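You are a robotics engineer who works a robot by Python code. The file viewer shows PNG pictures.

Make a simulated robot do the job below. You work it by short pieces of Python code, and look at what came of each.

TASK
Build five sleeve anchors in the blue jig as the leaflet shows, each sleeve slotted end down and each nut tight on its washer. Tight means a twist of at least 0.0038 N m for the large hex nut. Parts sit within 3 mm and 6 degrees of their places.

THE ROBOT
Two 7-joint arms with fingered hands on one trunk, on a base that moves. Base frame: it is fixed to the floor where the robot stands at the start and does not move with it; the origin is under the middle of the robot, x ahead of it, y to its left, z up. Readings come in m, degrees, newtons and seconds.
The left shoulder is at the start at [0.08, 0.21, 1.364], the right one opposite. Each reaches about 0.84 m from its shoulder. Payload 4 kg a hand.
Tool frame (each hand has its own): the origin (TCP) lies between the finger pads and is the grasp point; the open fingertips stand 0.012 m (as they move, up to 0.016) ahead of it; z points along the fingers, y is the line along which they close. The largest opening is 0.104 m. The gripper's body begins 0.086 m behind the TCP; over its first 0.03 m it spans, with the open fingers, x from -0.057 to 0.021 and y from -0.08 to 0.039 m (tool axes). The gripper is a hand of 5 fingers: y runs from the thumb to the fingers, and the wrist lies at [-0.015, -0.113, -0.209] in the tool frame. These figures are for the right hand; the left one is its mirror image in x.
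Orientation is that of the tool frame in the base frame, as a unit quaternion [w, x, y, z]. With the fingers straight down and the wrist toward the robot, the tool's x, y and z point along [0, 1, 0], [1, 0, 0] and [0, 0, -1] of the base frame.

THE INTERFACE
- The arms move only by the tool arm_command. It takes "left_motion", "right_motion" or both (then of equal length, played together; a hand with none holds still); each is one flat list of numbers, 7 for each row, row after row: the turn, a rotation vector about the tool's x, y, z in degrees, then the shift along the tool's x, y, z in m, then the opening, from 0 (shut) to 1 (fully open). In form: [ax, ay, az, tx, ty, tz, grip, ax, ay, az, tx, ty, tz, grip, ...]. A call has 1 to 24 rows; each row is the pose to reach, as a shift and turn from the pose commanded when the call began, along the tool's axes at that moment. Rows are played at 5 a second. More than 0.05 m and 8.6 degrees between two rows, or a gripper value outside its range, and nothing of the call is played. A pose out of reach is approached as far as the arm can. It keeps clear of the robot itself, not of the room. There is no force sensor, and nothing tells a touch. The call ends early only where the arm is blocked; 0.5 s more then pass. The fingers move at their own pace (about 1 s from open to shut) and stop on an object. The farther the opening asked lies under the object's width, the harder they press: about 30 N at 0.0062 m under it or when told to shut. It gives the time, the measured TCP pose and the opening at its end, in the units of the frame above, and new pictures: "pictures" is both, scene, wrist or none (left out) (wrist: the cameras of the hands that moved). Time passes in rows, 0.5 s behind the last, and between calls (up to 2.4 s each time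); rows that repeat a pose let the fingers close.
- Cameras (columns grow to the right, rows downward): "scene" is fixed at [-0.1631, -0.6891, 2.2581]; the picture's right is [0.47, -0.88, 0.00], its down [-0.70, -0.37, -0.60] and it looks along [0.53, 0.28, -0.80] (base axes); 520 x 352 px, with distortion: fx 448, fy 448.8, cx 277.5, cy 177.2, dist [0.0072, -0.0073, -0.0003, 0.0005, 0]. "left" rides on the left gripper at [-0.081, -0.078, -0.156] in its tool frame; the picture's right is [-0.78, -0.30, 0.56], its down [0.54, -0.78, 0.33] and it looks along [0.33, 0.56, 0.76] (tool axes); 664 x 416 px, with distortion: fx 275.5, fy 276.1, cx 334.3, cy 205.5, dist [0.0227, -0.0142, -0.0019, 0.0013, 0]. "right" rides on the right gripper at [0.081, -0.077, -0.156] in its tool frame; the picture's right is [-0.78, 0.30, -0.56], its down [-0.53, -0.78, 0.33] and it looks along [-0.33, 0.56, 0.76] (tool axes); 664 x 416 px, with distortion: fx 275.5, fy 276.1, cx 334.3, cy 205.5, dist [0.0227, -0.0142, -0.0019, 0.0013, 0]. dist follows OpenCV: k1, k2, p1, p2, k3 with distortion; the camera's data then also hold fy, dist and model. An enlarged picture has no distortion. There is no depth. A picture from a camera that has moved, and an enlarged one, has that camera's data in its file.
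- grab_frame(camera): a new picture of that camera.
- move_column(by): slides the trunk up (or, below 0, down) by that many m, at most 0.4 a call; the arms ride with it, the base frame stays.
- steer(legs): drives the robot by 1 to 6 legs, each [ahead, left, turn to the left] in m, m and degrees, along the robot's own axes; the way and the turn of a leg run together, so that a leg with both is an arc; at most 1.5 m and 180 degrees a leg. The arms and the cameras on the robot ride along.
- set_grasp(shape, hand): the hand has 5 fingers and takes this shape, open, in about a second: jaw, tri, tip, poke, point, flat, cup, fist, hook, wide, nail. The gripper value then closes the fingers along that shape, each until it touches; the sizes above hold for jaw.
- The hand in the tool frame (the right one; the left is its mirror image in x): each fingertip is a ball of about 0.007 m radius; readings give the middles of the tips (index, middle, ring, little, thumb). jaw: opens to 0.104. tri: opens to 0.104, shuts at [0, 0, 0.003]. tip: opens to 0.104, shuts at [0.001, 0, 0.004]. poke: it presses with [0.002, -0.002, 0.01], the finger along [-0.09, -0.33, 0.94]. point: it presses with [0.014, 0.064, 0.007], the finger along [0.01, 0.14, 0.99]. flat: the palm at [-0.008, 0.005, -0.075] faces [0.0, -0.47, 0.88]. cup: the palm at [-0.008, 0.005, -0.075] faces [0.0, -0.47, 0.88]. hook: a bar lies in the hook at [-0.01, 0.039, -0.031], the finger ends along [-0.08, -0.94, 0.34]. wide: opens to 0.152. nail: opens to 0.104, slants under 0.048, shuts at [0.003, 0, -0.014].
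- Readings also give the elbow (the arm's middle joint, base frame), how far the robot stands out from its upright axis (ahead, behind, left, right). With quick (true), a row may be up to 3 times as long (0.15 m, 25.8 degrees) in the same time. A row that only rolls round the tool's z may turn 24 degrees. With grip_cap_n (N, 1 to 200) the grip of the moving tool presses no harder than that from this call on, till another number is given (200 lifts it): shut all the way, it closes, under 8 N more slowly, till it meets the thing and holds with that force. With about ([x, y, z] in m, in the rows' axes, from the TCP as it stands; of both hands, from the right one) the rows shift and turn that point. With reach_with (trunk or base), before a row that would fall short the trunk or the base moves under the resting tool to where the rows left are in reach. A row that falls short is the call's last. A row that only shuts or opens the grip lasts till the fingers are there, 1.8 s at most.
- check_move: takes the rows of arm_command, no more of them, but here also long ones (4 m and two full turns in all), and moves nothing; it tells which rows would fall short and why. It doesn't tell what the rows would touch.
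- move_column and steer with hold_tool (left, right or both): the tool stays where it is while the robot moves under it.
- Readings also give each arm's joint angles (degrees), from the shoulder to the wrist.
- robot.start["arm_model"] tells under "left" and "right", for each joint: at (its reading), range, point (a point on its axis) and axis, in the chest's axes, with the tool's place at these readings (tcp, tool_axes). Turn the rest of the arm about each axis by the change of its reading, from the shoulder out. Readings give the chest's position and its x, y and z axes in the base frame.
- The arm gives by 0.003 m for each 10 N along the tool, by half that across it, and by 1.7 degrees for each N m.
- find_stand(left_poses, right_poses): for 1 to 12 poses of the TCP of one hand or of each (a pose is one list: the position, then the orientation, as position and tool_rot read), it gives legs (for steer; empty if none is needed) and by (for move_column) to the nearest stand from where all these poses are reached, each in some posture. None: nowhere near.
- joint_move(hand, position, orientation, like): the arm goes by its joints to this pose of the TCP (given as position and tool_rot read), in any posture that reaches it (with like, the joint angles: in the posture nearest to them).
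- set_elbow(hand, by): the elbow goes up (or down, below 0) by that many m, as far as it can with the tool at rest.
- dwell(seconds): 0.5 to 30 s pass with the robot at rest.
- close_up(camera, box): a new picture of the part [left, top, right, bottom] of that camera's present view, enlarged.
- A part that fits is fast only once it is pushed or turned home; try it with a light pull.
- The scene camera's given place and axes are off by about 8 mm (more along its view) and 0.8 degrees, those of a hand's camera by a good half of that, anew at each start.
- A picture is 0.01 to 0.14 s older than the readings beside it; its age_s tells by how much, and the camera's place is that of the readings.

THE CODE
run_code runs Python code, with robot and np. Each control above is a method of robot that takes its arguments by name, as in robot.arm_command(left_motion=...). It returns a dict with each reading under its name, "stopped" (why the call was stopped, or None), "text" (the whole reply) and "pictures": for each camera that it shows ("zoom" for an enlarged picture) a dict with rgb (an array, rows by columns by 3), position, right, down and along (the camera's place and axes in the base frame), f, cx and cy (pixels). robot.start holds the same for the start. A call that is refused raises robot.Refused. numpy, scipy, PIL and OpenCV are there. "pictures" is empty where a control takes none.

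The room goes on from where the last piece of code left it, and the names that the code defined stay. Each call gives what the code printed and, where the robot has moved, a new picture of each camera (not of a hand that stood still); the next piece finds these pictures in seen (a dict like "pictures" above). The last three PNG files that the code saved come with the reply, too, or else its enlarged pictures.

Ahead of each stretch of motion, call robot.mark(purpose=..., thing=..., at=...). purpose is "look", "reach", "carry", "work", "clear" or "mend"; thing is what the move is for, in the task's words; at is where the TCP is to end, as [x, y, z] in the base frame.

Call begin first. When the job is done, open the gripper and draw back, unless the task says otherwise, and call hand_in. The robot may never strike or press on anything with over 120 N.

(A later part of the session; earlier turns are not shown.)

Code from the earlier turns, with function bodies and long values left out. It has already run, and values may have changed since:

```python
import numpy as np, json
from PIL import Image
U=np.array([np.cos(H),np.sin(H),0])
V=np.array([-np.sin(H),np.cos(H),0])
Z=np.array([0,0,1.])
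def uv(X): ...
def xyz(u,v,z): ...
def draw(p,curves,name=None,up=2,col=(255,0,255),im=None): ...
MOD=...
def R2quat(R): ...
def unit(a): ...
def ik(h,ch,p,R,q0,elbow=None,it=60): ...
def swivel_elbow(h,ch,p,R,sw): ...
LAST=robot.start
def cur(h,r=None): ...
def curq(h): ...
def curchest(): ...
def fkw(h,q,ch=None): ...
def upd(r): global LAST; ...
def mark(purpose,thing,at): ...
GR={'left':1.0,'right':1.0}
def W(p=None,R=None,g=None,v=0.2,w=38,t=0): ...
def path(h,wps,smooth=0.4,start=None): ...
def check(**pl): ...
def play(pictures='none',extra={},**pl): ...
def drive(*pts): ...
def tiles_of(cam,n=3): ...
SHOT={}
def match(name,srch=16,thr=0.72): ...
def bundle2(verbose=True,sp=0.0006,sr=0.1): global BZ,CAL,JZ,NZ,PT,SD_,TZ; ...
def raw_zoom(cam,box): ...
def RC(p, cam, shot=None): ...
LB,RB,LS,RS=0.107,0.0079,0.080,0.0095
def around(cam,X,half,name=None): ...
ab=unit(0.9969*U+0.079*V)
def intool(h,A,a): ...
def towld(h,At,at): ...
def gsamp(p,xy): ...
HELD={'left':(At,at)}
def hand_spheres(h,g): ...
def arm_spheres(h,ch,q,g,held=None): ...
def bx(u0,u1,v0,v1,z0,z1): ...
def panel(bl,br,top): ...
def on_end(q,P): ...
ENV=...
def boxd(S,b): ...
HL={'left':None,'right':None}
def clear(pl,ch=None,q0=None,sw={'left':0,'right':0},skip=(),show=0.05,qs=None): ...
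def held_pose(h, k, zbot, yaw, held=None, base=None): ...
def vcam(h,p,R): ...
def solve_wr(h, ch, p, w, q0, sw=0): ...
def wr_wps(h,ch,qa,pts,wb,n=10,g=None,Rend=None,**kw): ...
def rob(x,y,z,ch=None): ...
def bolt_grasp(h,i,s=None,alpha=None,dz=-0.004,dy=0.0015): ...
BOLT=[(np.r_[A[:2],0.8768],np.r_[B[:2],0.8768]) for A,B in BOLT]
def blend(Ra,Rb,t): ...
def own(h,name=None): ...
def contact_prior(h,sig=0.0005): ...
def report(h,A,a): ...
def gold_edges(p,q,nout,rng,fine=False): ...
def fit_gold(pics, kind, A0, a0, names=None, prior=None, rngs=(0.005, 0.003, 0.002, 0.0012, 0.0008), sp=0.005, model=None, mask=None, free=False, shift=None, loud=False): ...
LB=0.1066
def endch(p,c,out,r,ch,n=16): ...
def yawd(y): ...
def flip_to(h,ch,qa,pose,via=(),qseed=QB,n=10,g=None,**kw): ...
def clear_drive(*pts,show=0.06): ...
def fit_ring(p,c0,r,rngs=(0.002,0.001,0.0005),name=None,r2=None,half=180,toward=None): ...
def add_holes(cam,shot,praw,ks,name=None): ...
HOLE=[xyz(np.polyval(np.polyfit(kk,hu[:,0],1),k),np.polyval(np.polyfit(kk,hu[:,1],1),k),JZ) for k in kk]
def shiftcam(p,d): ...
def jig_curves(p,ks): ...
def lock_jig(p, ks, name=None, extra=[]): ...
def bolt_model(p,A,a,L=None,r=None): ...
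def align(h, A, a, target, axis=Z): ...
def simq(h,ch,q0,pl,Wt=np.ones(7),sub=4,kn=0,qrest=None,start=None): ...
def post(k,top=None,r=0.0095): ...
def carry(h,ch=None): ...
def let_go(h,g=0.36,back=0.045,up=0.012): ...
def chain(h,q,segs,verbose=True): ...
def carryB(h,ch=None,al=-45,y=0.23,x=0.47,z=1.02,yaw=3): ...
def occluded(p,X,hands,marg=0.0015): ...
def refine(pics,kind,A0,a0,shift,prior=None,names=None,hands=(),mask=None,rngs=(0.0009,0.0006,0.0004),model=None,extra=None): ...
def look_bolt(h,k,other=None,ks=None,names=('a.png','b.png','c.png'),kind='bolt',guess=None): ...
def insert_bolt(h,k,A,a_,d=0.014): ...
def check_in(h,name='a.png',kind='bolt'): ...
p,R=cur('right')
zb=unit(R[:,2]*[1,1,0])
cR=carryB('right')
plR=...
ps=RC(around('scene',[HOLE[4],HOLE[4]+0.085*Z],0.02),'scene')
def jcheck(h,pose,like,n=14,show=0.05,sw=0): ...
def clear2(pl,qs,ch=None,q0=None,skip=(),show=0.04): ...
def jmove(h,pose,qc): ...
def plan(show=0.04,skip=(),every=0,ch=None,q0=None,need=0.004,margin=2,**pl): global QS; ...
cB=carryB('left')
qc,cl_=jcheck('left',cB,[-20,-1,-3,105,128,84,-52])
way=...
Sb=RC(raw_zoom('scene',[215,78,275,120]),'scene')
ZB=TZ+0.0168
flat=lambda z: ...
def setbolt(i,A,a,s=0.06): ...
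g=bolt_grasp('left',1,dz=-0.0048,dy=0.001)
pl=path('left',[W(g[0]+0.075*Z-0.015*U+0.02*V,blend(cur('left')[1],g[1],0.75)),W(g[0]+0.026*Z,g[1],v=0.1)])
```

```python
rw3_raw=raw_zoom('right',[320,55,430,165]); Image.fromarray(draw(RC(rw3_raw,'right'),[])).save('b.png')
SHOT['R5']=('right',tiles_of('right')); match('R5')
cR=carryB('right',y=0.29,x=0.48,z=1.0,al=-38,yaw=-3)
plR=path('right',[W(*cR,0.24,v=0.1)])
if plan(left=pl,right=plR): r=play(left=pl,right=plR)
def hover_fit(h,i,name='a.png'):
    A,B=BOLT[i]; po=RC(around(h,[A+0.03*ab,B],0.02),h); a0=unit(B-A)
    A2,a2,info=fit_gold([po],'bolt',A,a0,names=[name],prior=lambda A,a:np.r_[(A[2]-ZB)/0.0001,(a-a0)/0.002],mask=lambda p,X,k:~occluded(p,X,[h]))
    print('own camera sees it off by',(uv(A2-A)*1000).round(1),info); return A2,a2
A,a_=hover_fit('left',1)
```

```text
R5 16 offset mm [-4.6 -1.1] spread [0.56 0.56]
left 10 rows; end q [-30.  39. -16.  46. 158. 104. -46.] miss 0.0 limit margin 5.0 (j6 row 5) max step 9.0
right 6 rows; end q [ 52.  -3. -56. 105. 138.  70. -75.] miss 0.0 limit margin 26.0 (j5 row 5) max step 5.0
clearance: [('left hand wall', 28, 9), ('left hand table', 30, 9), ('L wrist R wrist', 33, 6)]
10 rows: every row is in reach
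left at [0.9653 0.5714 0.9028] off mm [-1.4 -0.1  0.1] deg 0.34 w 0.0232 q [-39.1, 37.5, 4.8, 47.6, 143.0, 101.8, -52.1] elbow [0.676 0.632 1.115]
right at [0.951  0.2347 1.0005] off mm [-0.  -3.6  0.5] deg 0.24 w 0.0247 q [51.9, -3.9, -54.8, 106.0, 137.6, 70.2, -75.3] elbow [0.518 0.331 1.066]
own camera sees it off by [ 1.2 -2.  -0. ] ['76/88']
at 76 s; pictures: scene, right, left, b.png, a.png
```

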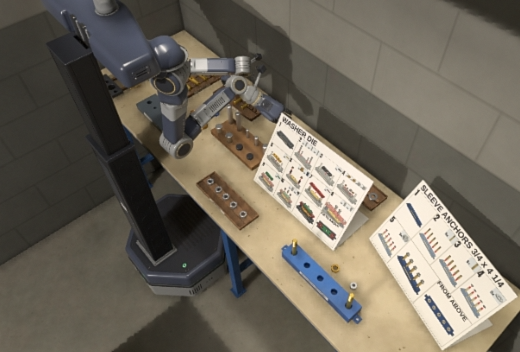

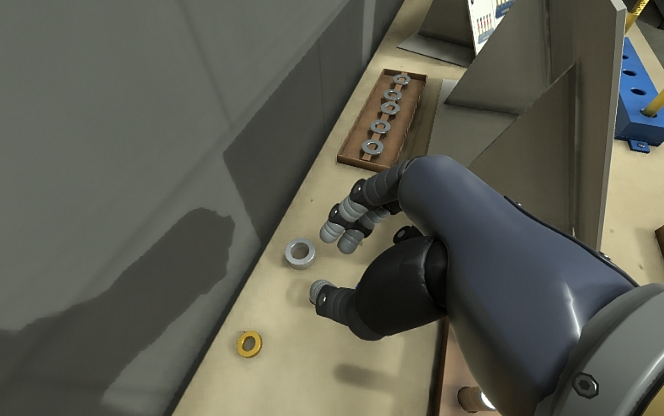

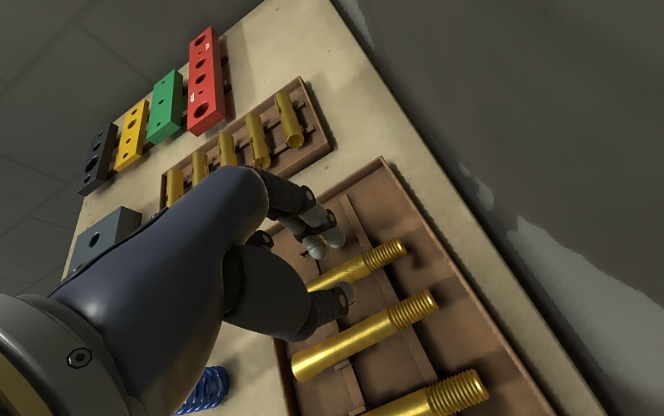

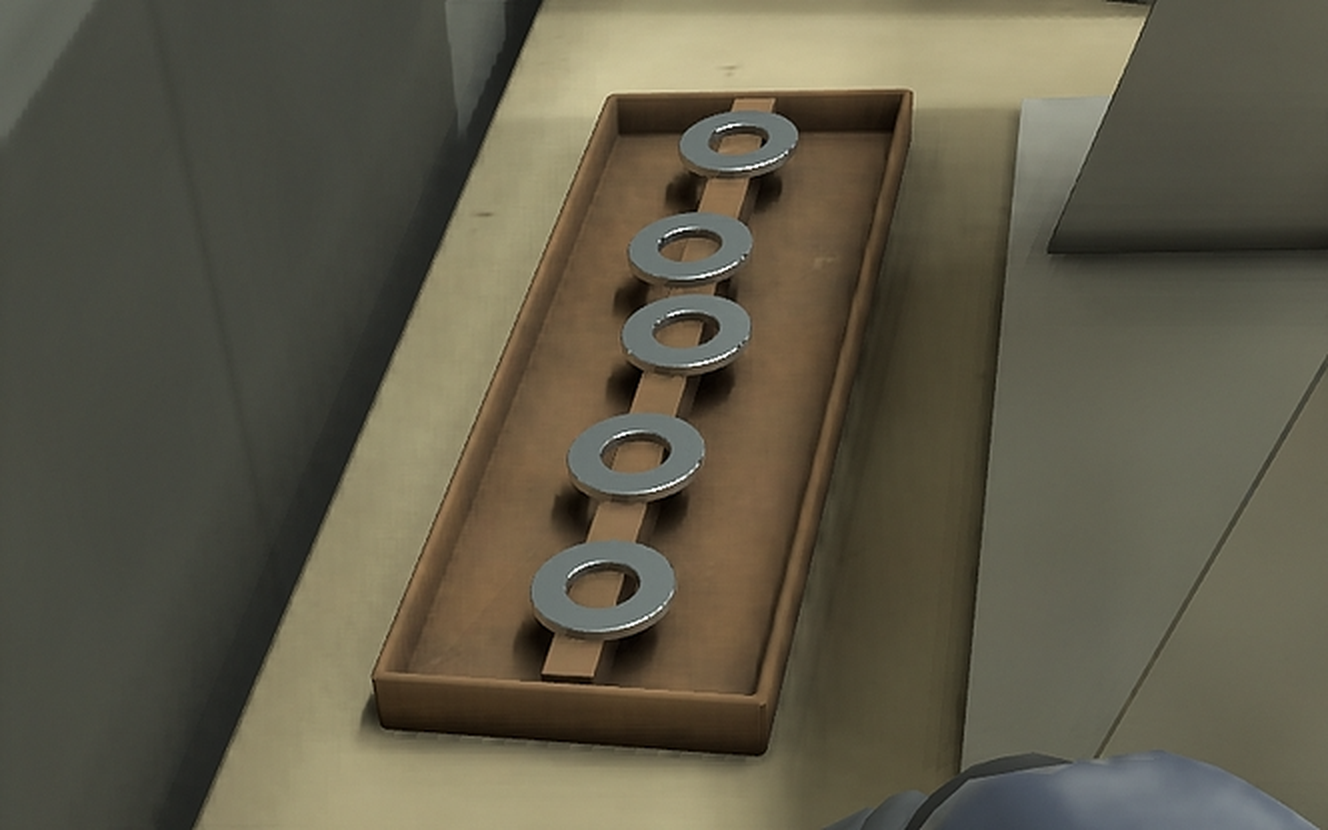

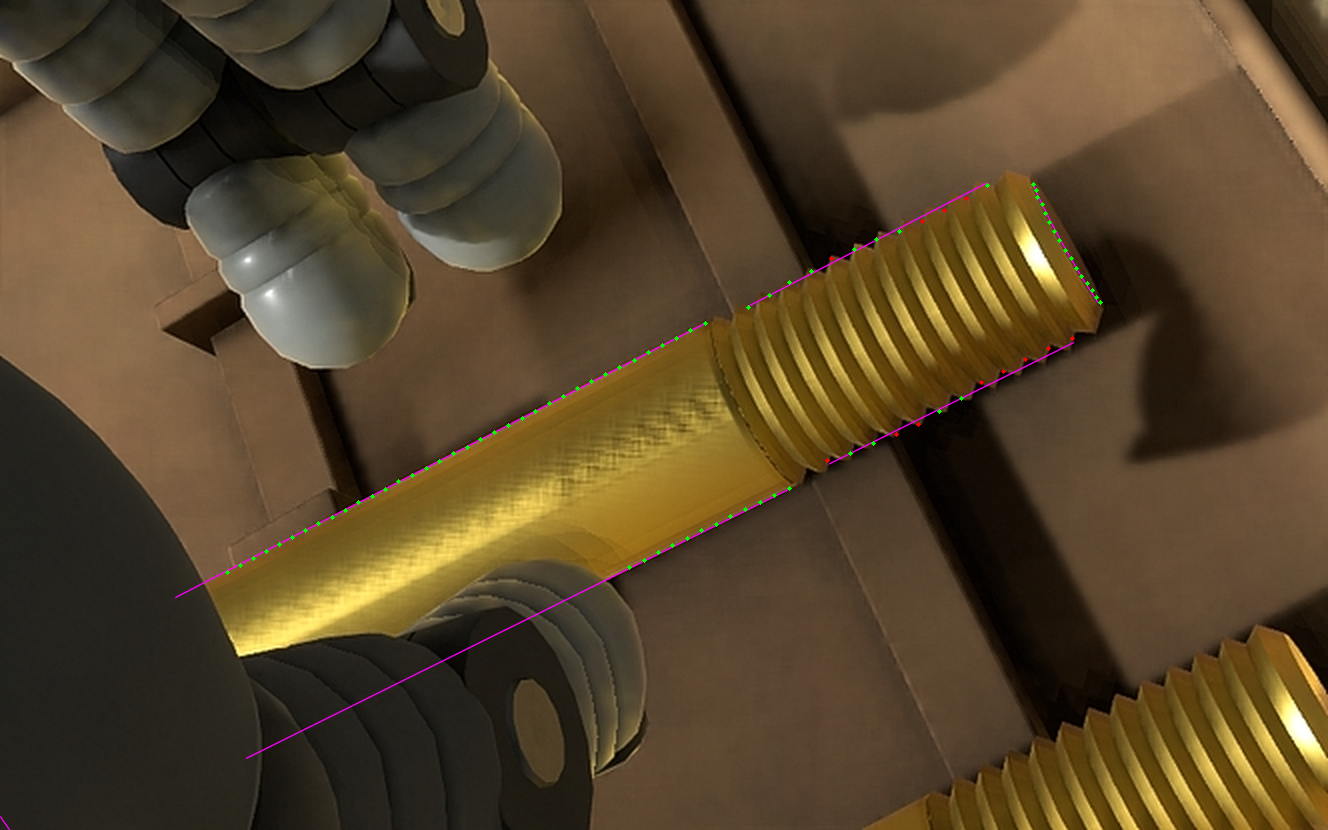

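```python
rw4_raw=raw_zoom('right',[320,60,440,180]); SHOT['R6']=('right',tiles_of('right')); match('R6')
def grip_bolt(h,i,A,a_,name='a.png'):
    setbolt(i,A,a_); g=bolt_grasp(h,i,dz=-0.0046,dy=0.001 if h=='left' else 0.0005)
    pl=path(h,[W(g[0]+0.012*Z,g[1],v=0.06),W(*g,v=0.035),W(t=0.2)]); pl+=[(*g,0.0)]
    r=play(**{h:pl},extra=dict(grip_cap_n=10)); print(r[h+'_fingertips'])
    HELD[h]=intool(h,BOLT[i][0],unit(BOLT[i][1]-BOLT[i][0])); HL[h]=(*HELD[h],LB,0.009); print(HELD[h])
    po=own(h); draw(po,bolt_model(po,*towld(h,*HELD[h])),name)
grip_bolt('left',1,A,a_)
```

```text
R6 4 offset mm [0.02 0.47] spread [0.74 1.26]
left at [0.9674 0.5706 0.8772] off mm [-0.4  1.   0.3] deg 0.27 w 0.0104 q [-40.4, 39.1, 8.8, 40.4, 140.7, 96.9, -49.3] elbow [0.68  0.622 1.12 ]
[[-0.0085, 0.013, 0.0049], [0.0092, 0.0121, 0.0038], [0.0241, -0.0071, -0.061], [0.0363, -0.0084, -0.0672], [-0.0004, -0.0119, 0.0025]]
(array([ 0.059 , -0.0018, -0.0092]), array([-0.9903, -0.0034,  0.1388]))
at 79 s; pictures: scene, left, a.png
```

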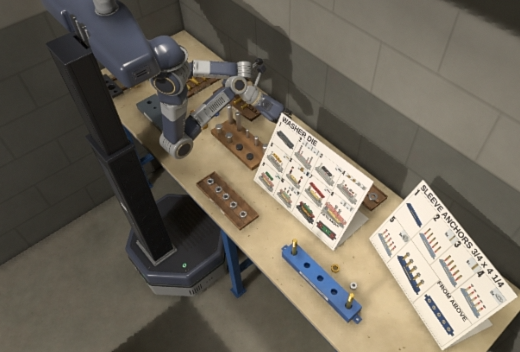

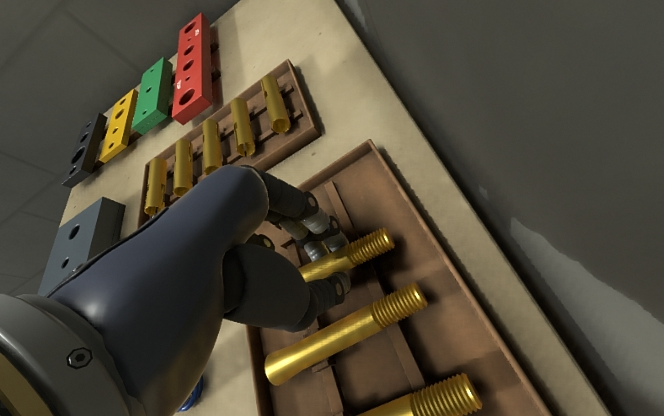

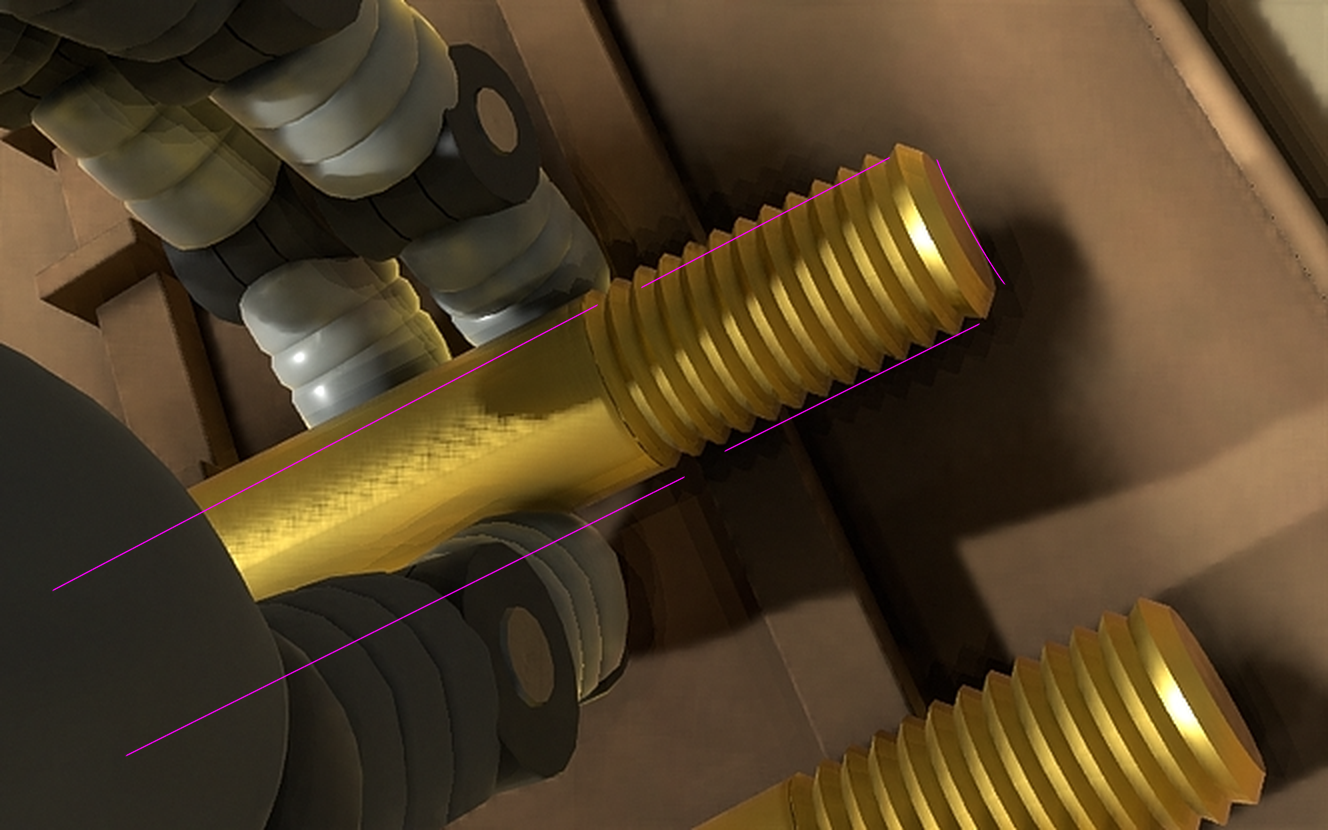

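```python
def lift_wps(h,to):
    p,R=cur(h); return [W(p+0.012*Z,v=0.03),W(p+0.04*Z,v=0.08),W(p+0.085*Z+0.15*(to[0]-p)*[1,1,0],blend(R,to[1],0.4),v=0.15),W(*to)]
cL=carryB('left',y=0.31,x=0.46,z=1.04,al=-48,yaw=0)
plL=path('left',lift_wps('left',cL))
g=bolt_grasp('right',3,dz=-0.0046)
plR=path('right',[W(t=1.7),W(g[0]+0.075*Z-0.01*U-0.02*V,blend(cur('right')[1],g[1],0.7)),W(g[0]+0.026*Z,g[1],v=0.1)])
if plan(left=plL,right=plR,skip=[('left','table')]):
    mark('reach','cone bolt',g[0]); r=play(left=plL,right=plR)
    A,a_=hover_fit('right',3); print(r['left_fingertips'])
```

```text
left 14 rows; end q [-24. -10.  18. 114. 137.  69. -63.] miss 0.0 limit margin 12.0 (j6 row 5) max step 11.0
right 19 rows; end q [-23.  38. -27.  50. 163. 103. -50.] miss 0.0 limit margin 1.0 (j5 row 18) max step 14.0
clearance: [('left hand wall', 27, 1), ('right hand wall', 29, 18), ('right hand table', 30, 18)]
19 rows: every row is in reach
NOT OK
at 79 s; pictures: scene
```

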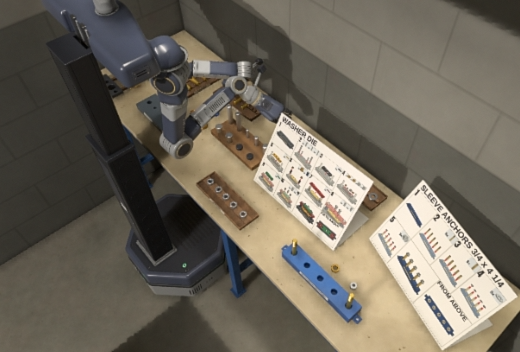

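```python
if check(right=plR+[(*g,0.24)]) and plan(left=plL,right=plR,skip=[('left','table')],margin=0):
    mark('reach','cone bolt',g[0]); r=play(left=plL,right=plR)
    A,a_=hover_fit('right',3); print(r['left_fingertips'])
```

```text
20 rows: right hand would fall short: row 13, 14, 15, 16, 17, 18, 19, 20 (row 13: the arm would meet the other arm; short by 0.03 m and 3.0 degrees; the last pose is in reach with the trunk moved by -0.25 m; with reach_with the robot looks for a place from which the rows are in reach)
at 79 s; pictures: scene
```

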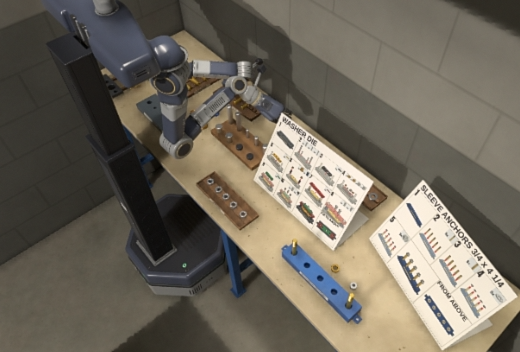

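```python
if check(left=plL,right=plR+[(*g,0.24)]) and plan(left=plL,right=plR,skip=[('left','table')],margin=0):
    mark('reach','cone bolt',g[0]); r=play(left=plL,right=plR)
    A,a_=hover_fit('right',3); print(r['left_fingertips'])
```

```text
20 rows: every row is in reach
left 14 rows; end q [-24. -10.  18. 114. 137.  69. -63.] miss 0.0 limit margin 12.0 (j6 row 5) max step 11.0
right 19 rows; end q [-23.  38. -27.  50. 163. 103. -50.] miss 0.0 limit margin 1.0 (j5 row 18) max step 14.0
clearance: [('left hand wall', 27, 1), ('right hand wall', 29, 18), ('right hand table', 30, 18)]
19 rows: every row is in reach
left at [0.9338 0.8359 1.0374] off mm [ 1.4 -1.  -2.6] deg 0.17 w 0.0103 q [-25.3, -10.0, 18.5, 114.1, 136.8, 69.2, -62.3] elbow [0.484 0.766 1.07 ]
right at [0.9746 0.4781 0.9015] off mm [ 0.9  0.  -1.4] deg 0.17 w 0.0248 q [-26.4, 36.7, -20.5, 50.4, 158.2, 102.6, -51.9] elbow [0.699 0.383 1.11 ]
own camera sees it off by [1.8 0.3 0. ] ['77/87']
[[-0.0085, 0.013, 0.0049], [0.0081, 0.0134, 0.004], [0.0243, -0.0048, -0.0665], [0.0366, -0.0053, -0.0696], [-0.0004, -0.0119, 0.0025]]
at 84 s; pictures: scene, right, left, a.png
```

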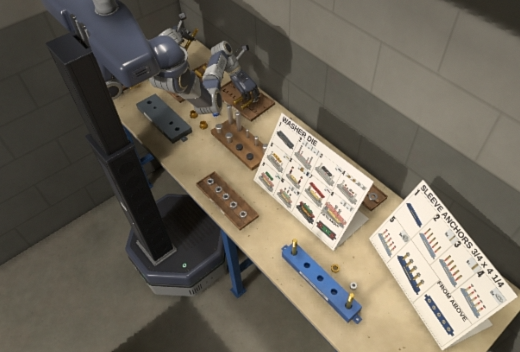

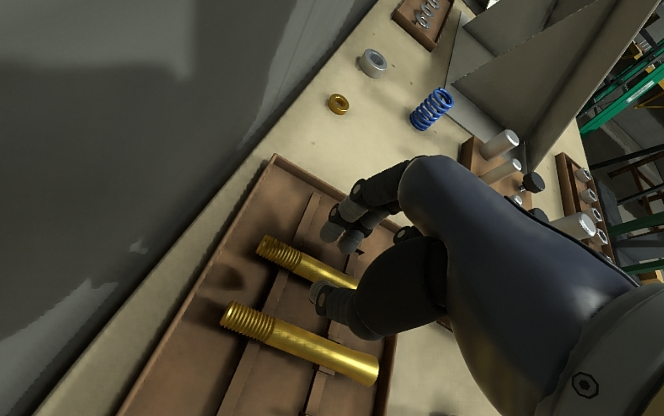

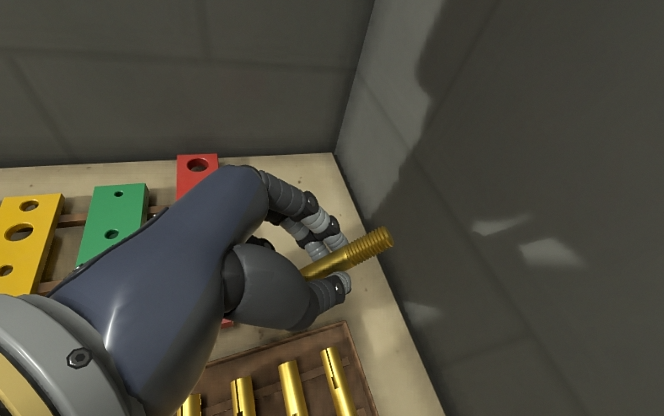

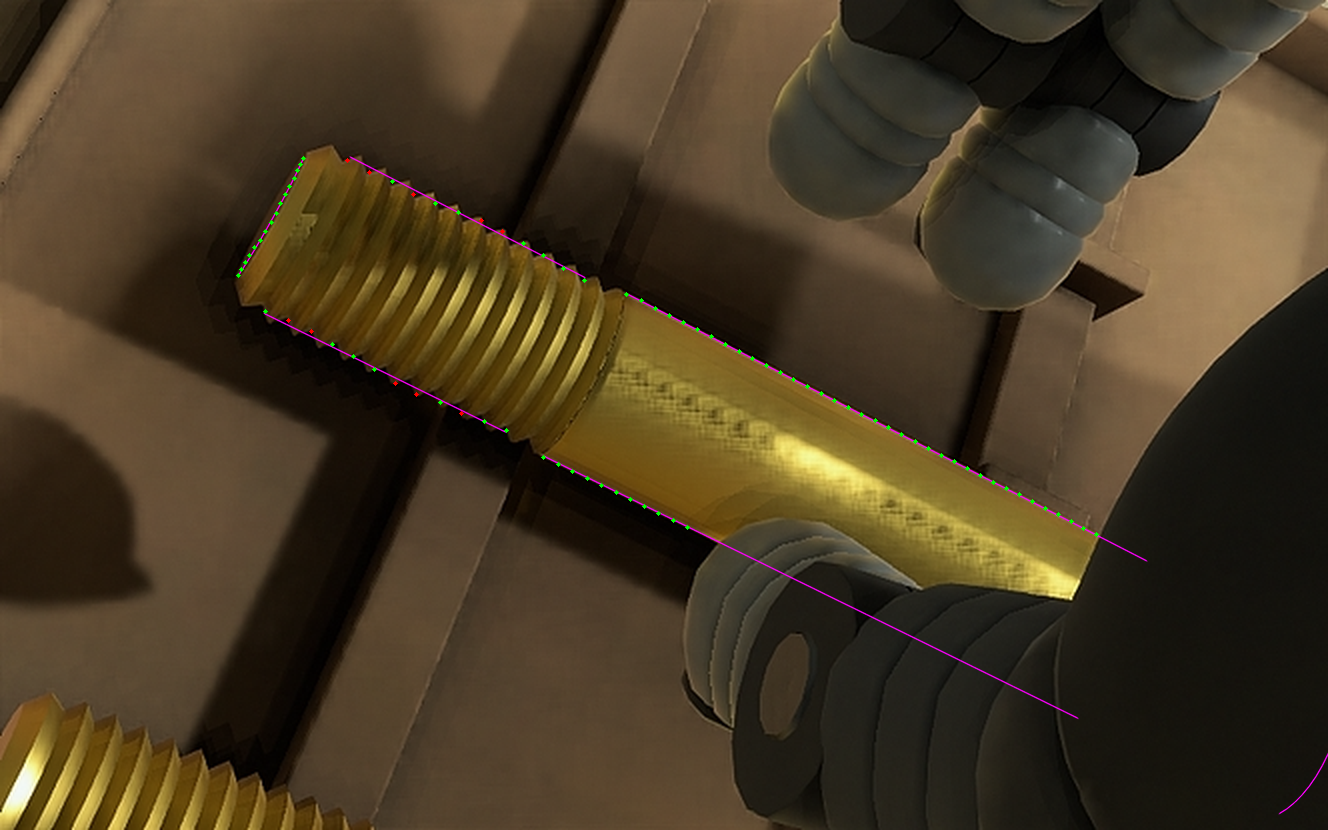

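```python
ALB=-5.5
grip_bolt('right',3,A,a_)
T=np.array(LAST['right_fingertips']); gap=(T[0,1]+T[1,1])/2-T[4,1]; print(gap)
if 0.0235<gap<0.0275:
    cR=carryB('right',y=0.22,x=0.46,z=1.05,al=-52,yaw=0)
    plR=path('right',lift_wps('right',cR))
    if plan(right=plR,skip=[('right','table')],margin=0):
        mark('carry','cone bolt',HOLE[3]+0.048*Z); r=play(right=plR); print(r['right_fingertips'])
        way=[(0.17,0.37,0),(0.11,-0.31,0)]; clear_drive(*way)
```

```text
right at [0.9743 0.4801 0.8774] off mm [-1.2  0.6  0.4] deg 0.4 w 0.0109 q [-32.3, 37.9, -8.4, 42.6, 151.7, 97.4, -53.4] elbow [0.692 0.404 1.116]
[[0.0092, 0.0111, 0.004], [-0.0084, 0.0115, 0.0037], [-0.0245, -0.0073, -0.0572], [-0.0362, -0.008, -0.0628], [-0.0004, -0.0137, 0.0036]]
(array([-0.0586,  0.0002, -0.0067]), array([ 0.9947, -0.0001,  0.1028]))
0.025
right 13 rows; end q [-18.  -6.  -8. 111. 124.  80. -49.] miss 0.0 limit margin 11.0 (j6 row 5) max step 9.0
clearance: [('right hand wall', 23, 0)]
13 rows: every row is in reach
right at [0.9328 0.3093 1.0519] off mm [ 0.8 -0.   1.9] deg 0.44 w 0.0101 q [-32.3, -5.5, 5.1, 111.5, 124.2, 82.1, -49.0] elbow [0.507 0.293 1.068]
[[0.0088, 0.0116, 0.0044], [-0.0084, 0.0107, 0.0043], [-0.0255, -0.004, -0.0651], [-0.0367, -0.005, -0.0704], [0.0, -0.0131, 0.0022]]
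drive clearance: [('base leg 0', 25), ('right held b0', 37), ('right held b4', 50), ('right hand b0', 60)]
at 90 s; pictures: scene, right, a.png
```

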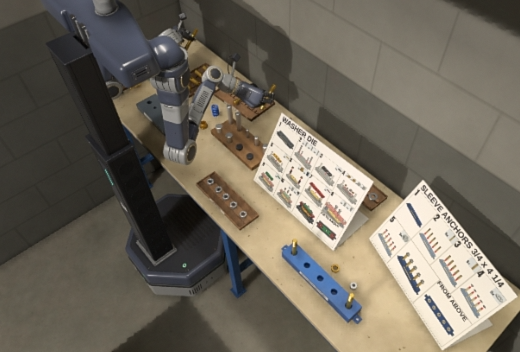

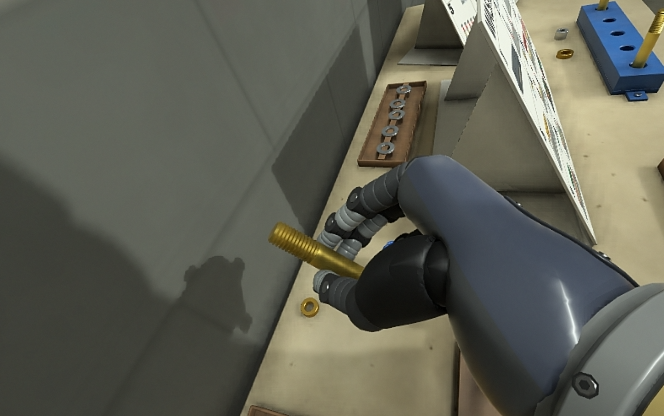

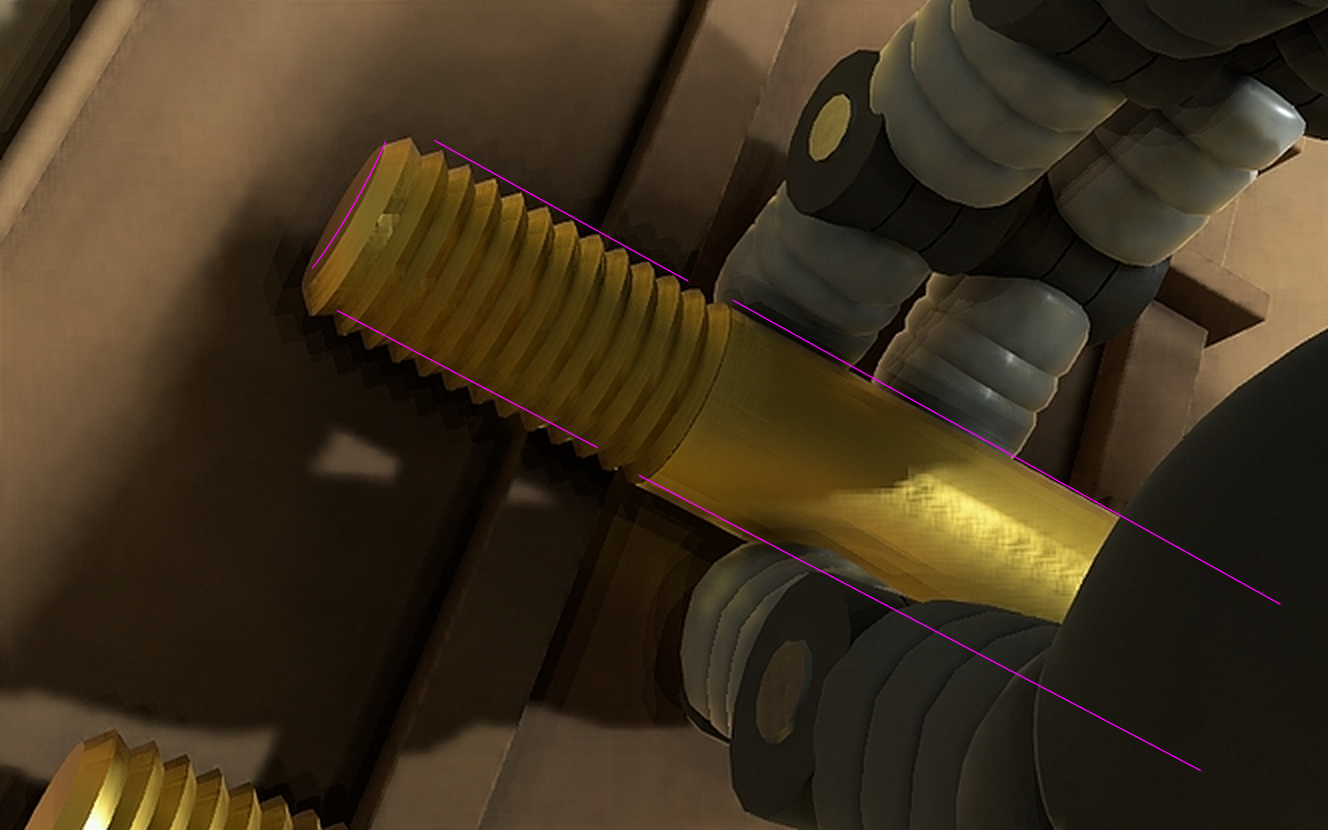

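```python
way=[(0.17,0.38,0),(0.14,-0.324,0)]
if clear_drive(*way)>0.02: r=drive(*way)
def inhand(h,kind='bolt',names=None):
    A,a_=towld(h,*HELD[h]); L=LB if kind=='bolt' else LS
    pics=[RC(around('scene',[A,A+a_*L],0.022),'scene'),own(h)]; sh=[0.002,0]
    A,a_,info=fit_gold(pics,kind,A,a_,shift=sh,prior=contact_prior(h,0.001),mask=lambda p,X,k:~occluded(p,X,[h],-0.002))
    A,a_,info=refine(pics,kind,A,a_,sh,contact_prior(h,0.001),names,hands=[h]); print(info); HELD[h]=report(h,A,a_); HL[h]=(*HELD[h],L,0.0095)
inhand('left',names=['a.png']); inhand('right',names=['b.png'])
```

```text
drive clearance: [('base leg 0', 26), ('right held b0', 32), ('right held b4', 35), ('right hand b4', 60), ('right hand b0', 60)]
stand (array([ 0.1449, -0.3224,  1.365 ]), np.float64(0.3442166515968077), [0.0265, -0.3535, -19.3])
['21/25 sh[-1.2 -0.6]', '63/72']
left end [61.9 -0.4 -6.3] dir [-0.994 -0.001  0.112] at x=0 [ 0.  -0.5  0.7] tip dist [12.2, 12.9, 13.0]
['75/88 sh[0.3 0.9]', '63/71']
right end [-62.7   2.1  -3.9] dir [ 0.997 -0.037  0.061] at x=0 [ 0.  -0.2 -0.1] tip dist [12.7, 11.6, 13.1]
at 95 s; pictures: scene, right, left, a.png, b.png
```

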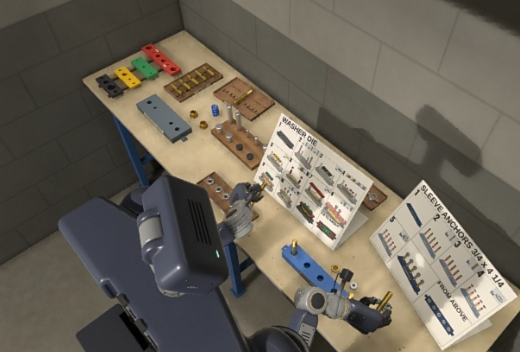

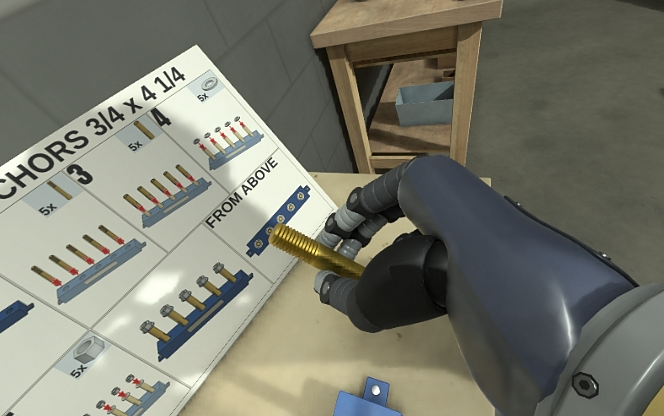

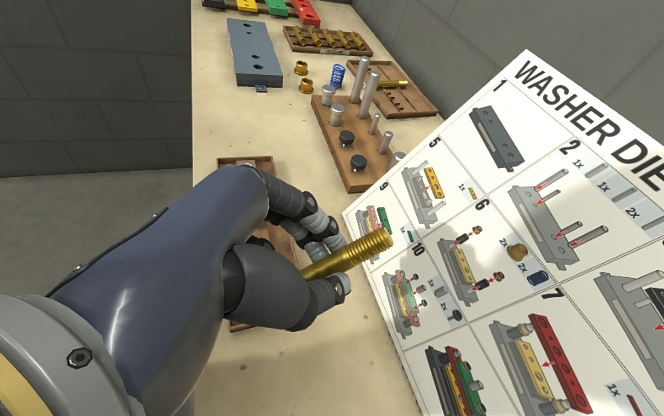

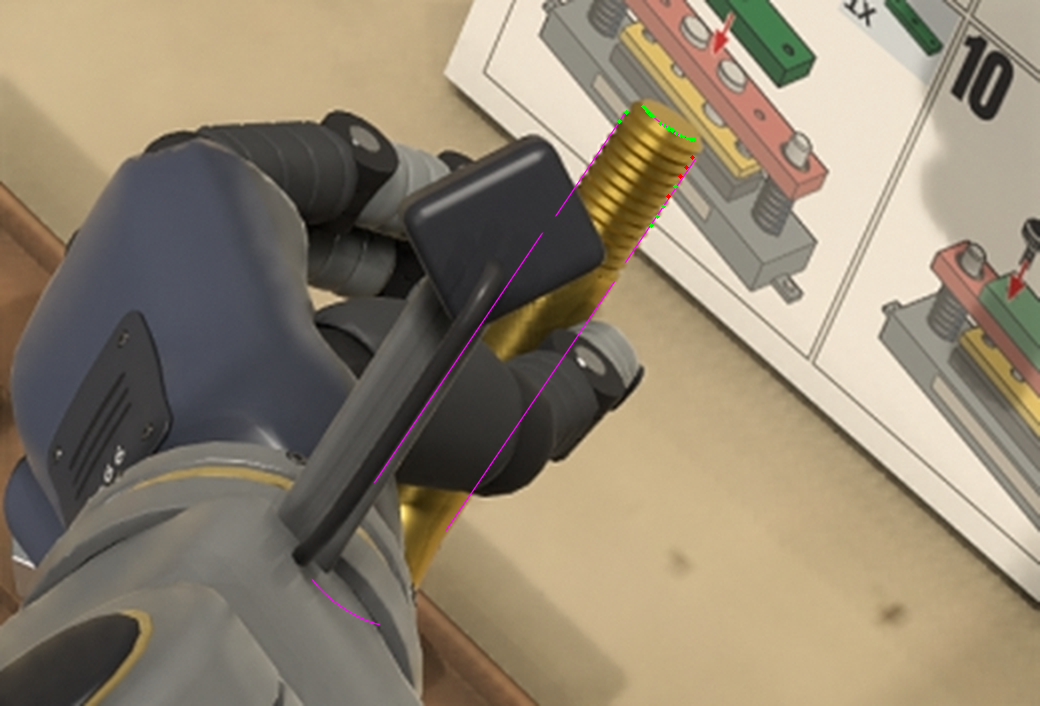

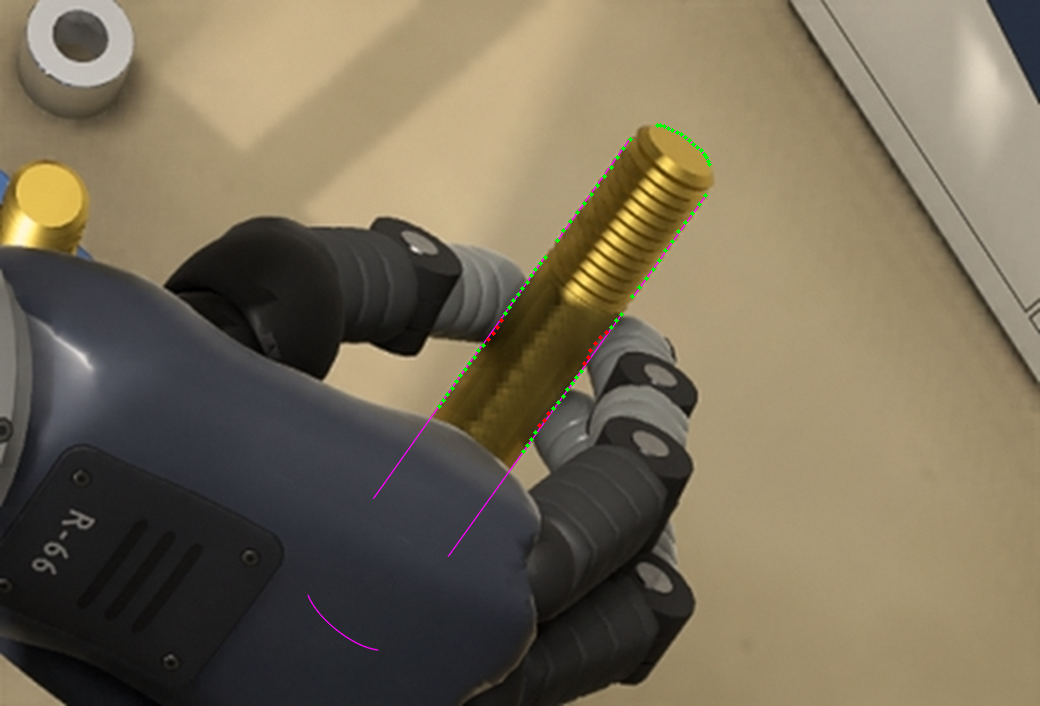

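```python
def to_hover(h,k,yaw,zb=0.007):
    hv=held_pose(h,k,JZ+zb,yaw); p,R=cur(h)
    return [W(hv[0]+0.085*Z-0.035*U+0.25*((p-hv[0])@V)*V,blend(R,hv[1],0.75)),W(hv[0]+0.03*Z-0.005*U,hv[1],v=0.13),W(*hv,v=0.07)]
pl=path('right',to_hover('right',3,5))
if plan(right=pl,margin=0):
    r=play(right=pl); A,a_=look_bolt('right',3,names=('a.png','b.png'))
    T1=align('right',A,a_,HOLE[3]-0.013*Z); HL['right']=None; plan(right=path('right',[W(*T1)]),show=0.02)
```

```text
right 12 rows; end q [-47.   6. -12.  56.  90.  91.  32.] miss 0.0 limit margin 24.0 (j6 row 9) max step 12.0
clearance: [('right held jig', 7, 11), ('right hand b4', 17, 11), ('right hand jig', 17, 11), ('right held b4', 24, 5)]
12 rows: every row is in reach
right at [ 0.5955 -0.3881  0.9651] off mm [-0.2 -1.9 -0.2] deg 0.36 w 0.0104 q [-45.4, 5.7, -13.9, 56.7, 90.3, 91.2, 31.7] elbow [ 0.236 -0.529  1.062]
gold [-2.87 -2.04  8.12] [0.95 0.36]
['88/95', '57/64 sh[-0.4  0.1]'] bottom - hole [-1.84 -1.85  6.88] tilt deg [0.66 0.44]
right end [-62.5   2.   -5.7] dir [ 0.996 -0.044  0.076] at x=0 [ 0.  -0.8 -1. ] tip dist [12.1, 12.7, 14.3]
right 3 rows; end q [-46.   9. -14.  49.  91.  92.  37.] miss 0.0 limit margin 23.0 (j6 row 2) max step 3.0
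clearance: [('right hand jig', 0, 2), ('right hand b4', 15, 0), ('right hand table', 20, 2)]
3 rows: every row is in reach
NOT OK
at 98 s; pictures: scene, right, a.png, b.png
```

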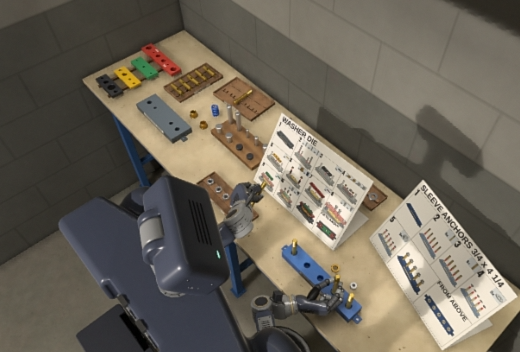

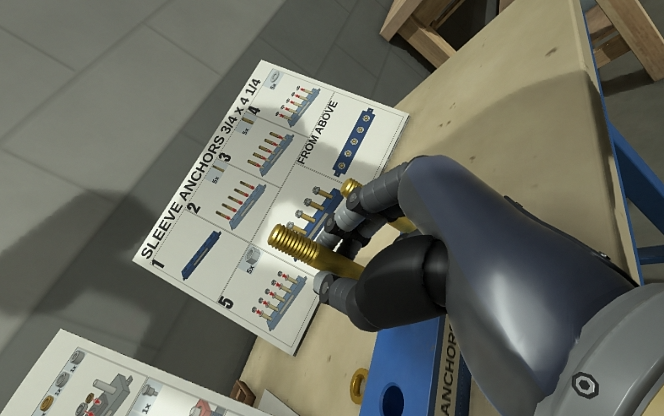

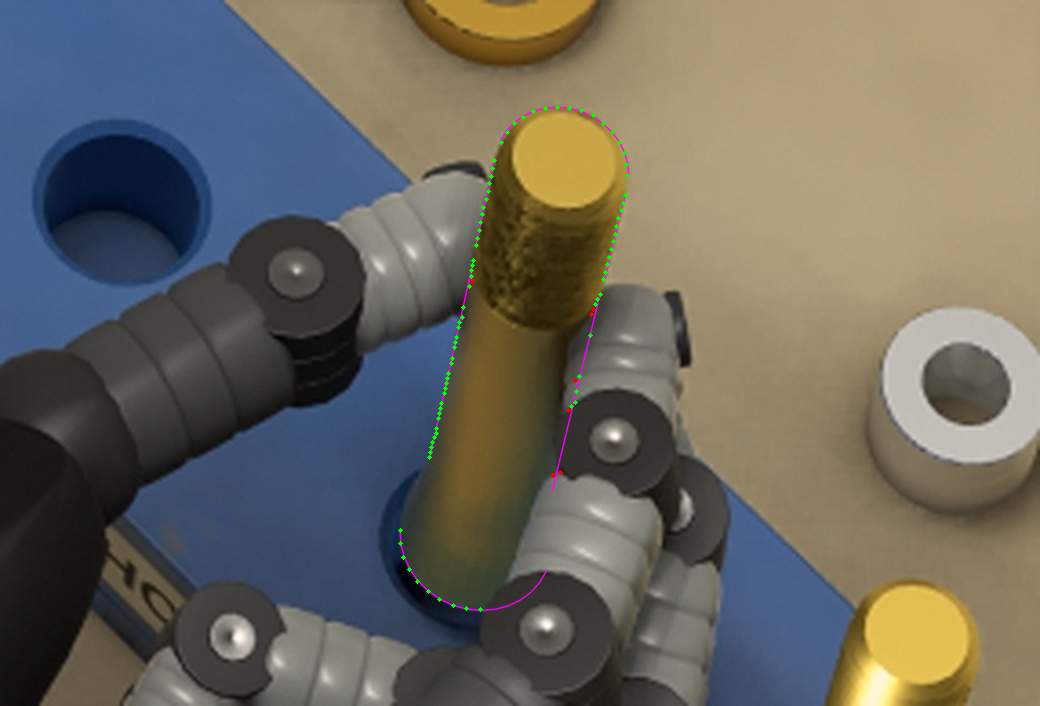

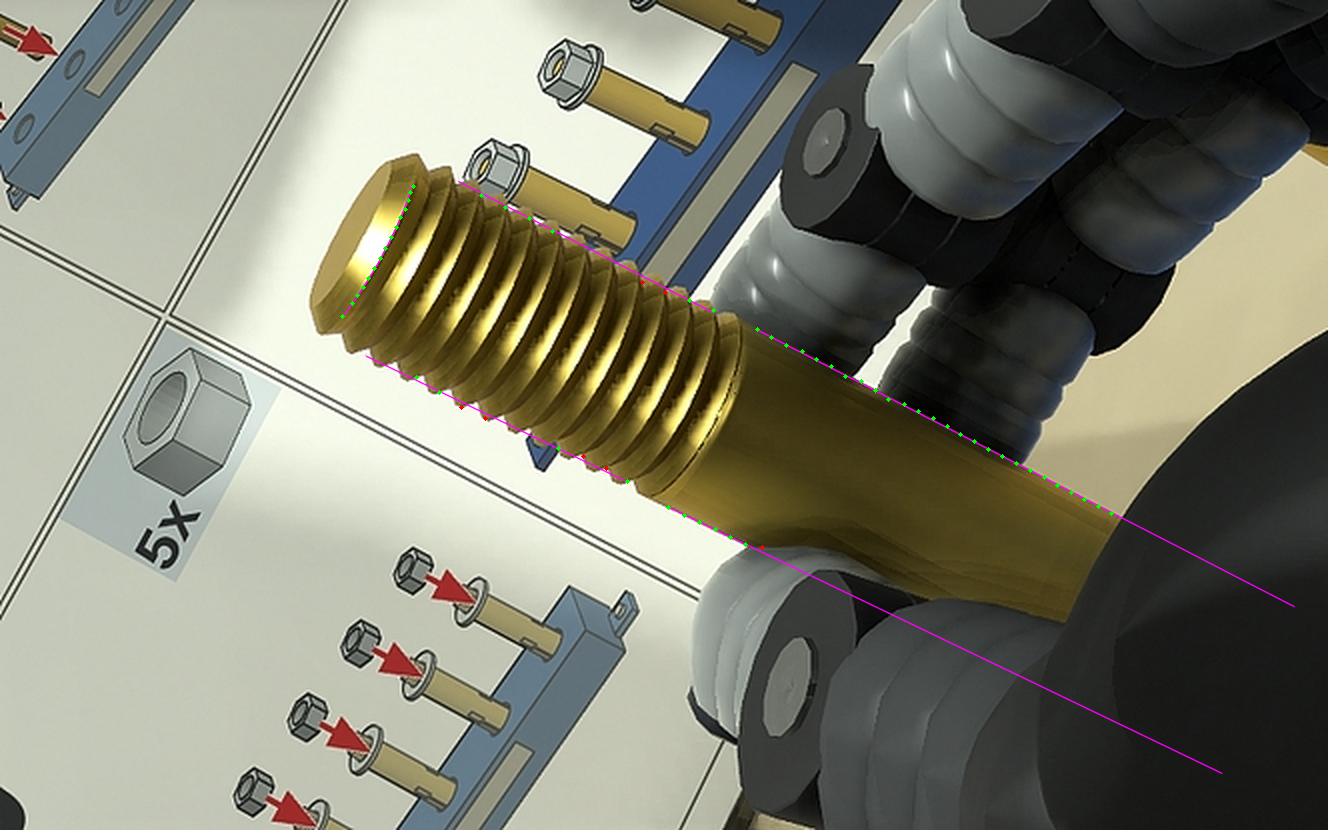

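```python
A=HOLE[3]+xyz(-0.0025,-0.0021,0.0083); HELD['right']=intool('right',A,a_)
pl=insert_bolt('right',3,A,a_,0.014)
r=play(right=pl); check_in('right')
```

```text
clearance: [('right hand jig', -1, 0)]
right at [ 0.598  -0.385   0.9428] off mm [ 0.7  1.5 -0. ] deg 0.21 w 0.0105 q [-46.4, 8.7, -14.2, 48.6, 91.6, 91.8, 37.7] elbow [ 0.245 -0.518  1.063]
at 101 s; pictures: scene, right, a.png
```

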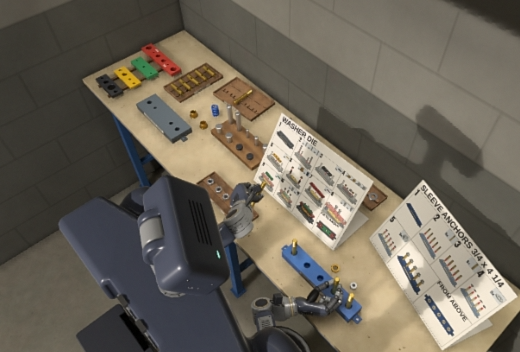

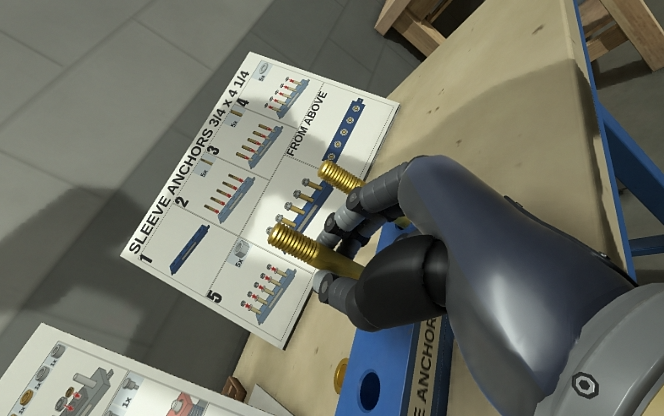

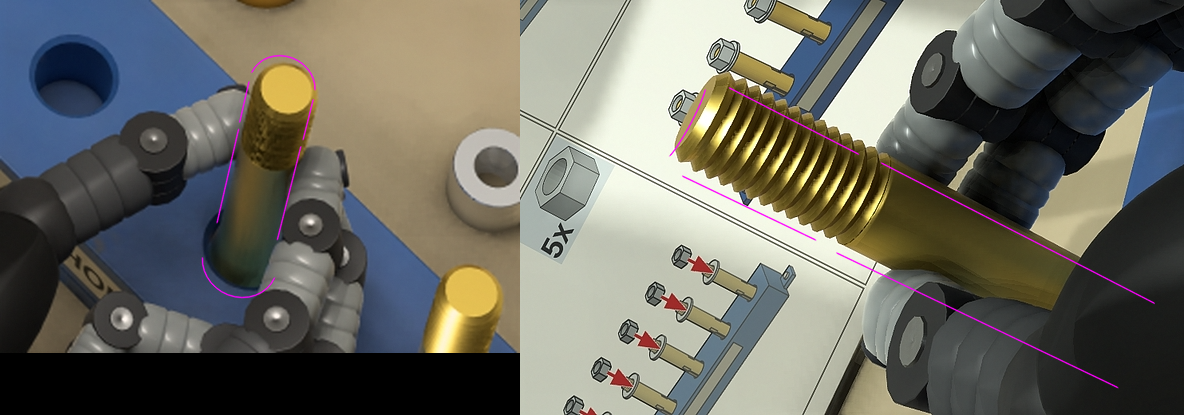

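```python
def leave(h,to,g=0.24,gopen=0.32):
    p,R=cur(h); return let_go(h,g=gopen)+[W(p-0.065*U+0.07*Z+0.25*((to[0]-p)@V)*V,blend(R,to[1],0.3),v=0.16),W(*to,g)]
ENV['b3']=post(3); HL['right']=None
cR=carryB('right',y=0.26,x=0.44,z=1.045,al=-48,yaw=-3)
plR=path('right',leave('right',cR)); plL=path('left',[W(t=1.6)]+to_hover('left',1,-2))
if plan(left=plL,right=plR,margin=0,skip=[('right','b3'),('right','jig')]):
    mark('carry','cone bolt',HOLE[1]+0.048*Z); r=play(left=plL,right=plR); A,a_=look_bolt('left',1,names=('a.png','b.png'))
```

```text
left 21 rows; end q [-47.  11. -15.  48.  91.  96.  35.] miss 0.0 limit margin 19.0 (j6 row 20) max step 16.0
right 15 rows; end q [-32. -13.  14. 118. 133.  76. -57.] miss 0.0 limit margin 20.0 (j6 row 6) max step 16.0
clearance: [('left held jig', 7, 20), ('right hand b4', 12, 3), ('left hand jig', 15, 20), ('left held b0', 17, 15), ('right hand table', 18, 0), ('left hand b0', 18, 20), ('left hand table', 33, 20)]
21 rows: every row is in reach
left at [ 0.5942 -0.262   0.965 ] off mm [-1.  -0.8  0.4] deg 0.43 w 0.0119 q [-44.7, 10.5, -18.0, 48.8, 92.3, 97.1, 34.5] elbow [ 0.251 -0.132  1.067]
right at [ 0.5834 -0.5825  1.0443] off mm [-2.2 -1.  -0.7] deg 0.34 w 0.0238 q [-32.6, -14.2, 13.5, 118.7, 132.8, 76.2, -56.0] elbow [ 0.147 -0.578  1.081]
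gold [ 1.82 -0.08  4.37] [-3.95  1.35]
['83/85', '60/67 sh[0.9 1. ]'] bottom - hole [2.67 0.42 4.49] tilt deg [-4.44  1.07]
left end [65.1  0.7 -2.6] dir [-0.999  0.018  0.028] at x=0 [ 0.   1.8 -0.7] tip dist [11.1, 10.8, 14.7]
at 107 s; pictures: scene, right, left, a.png, b.png
```

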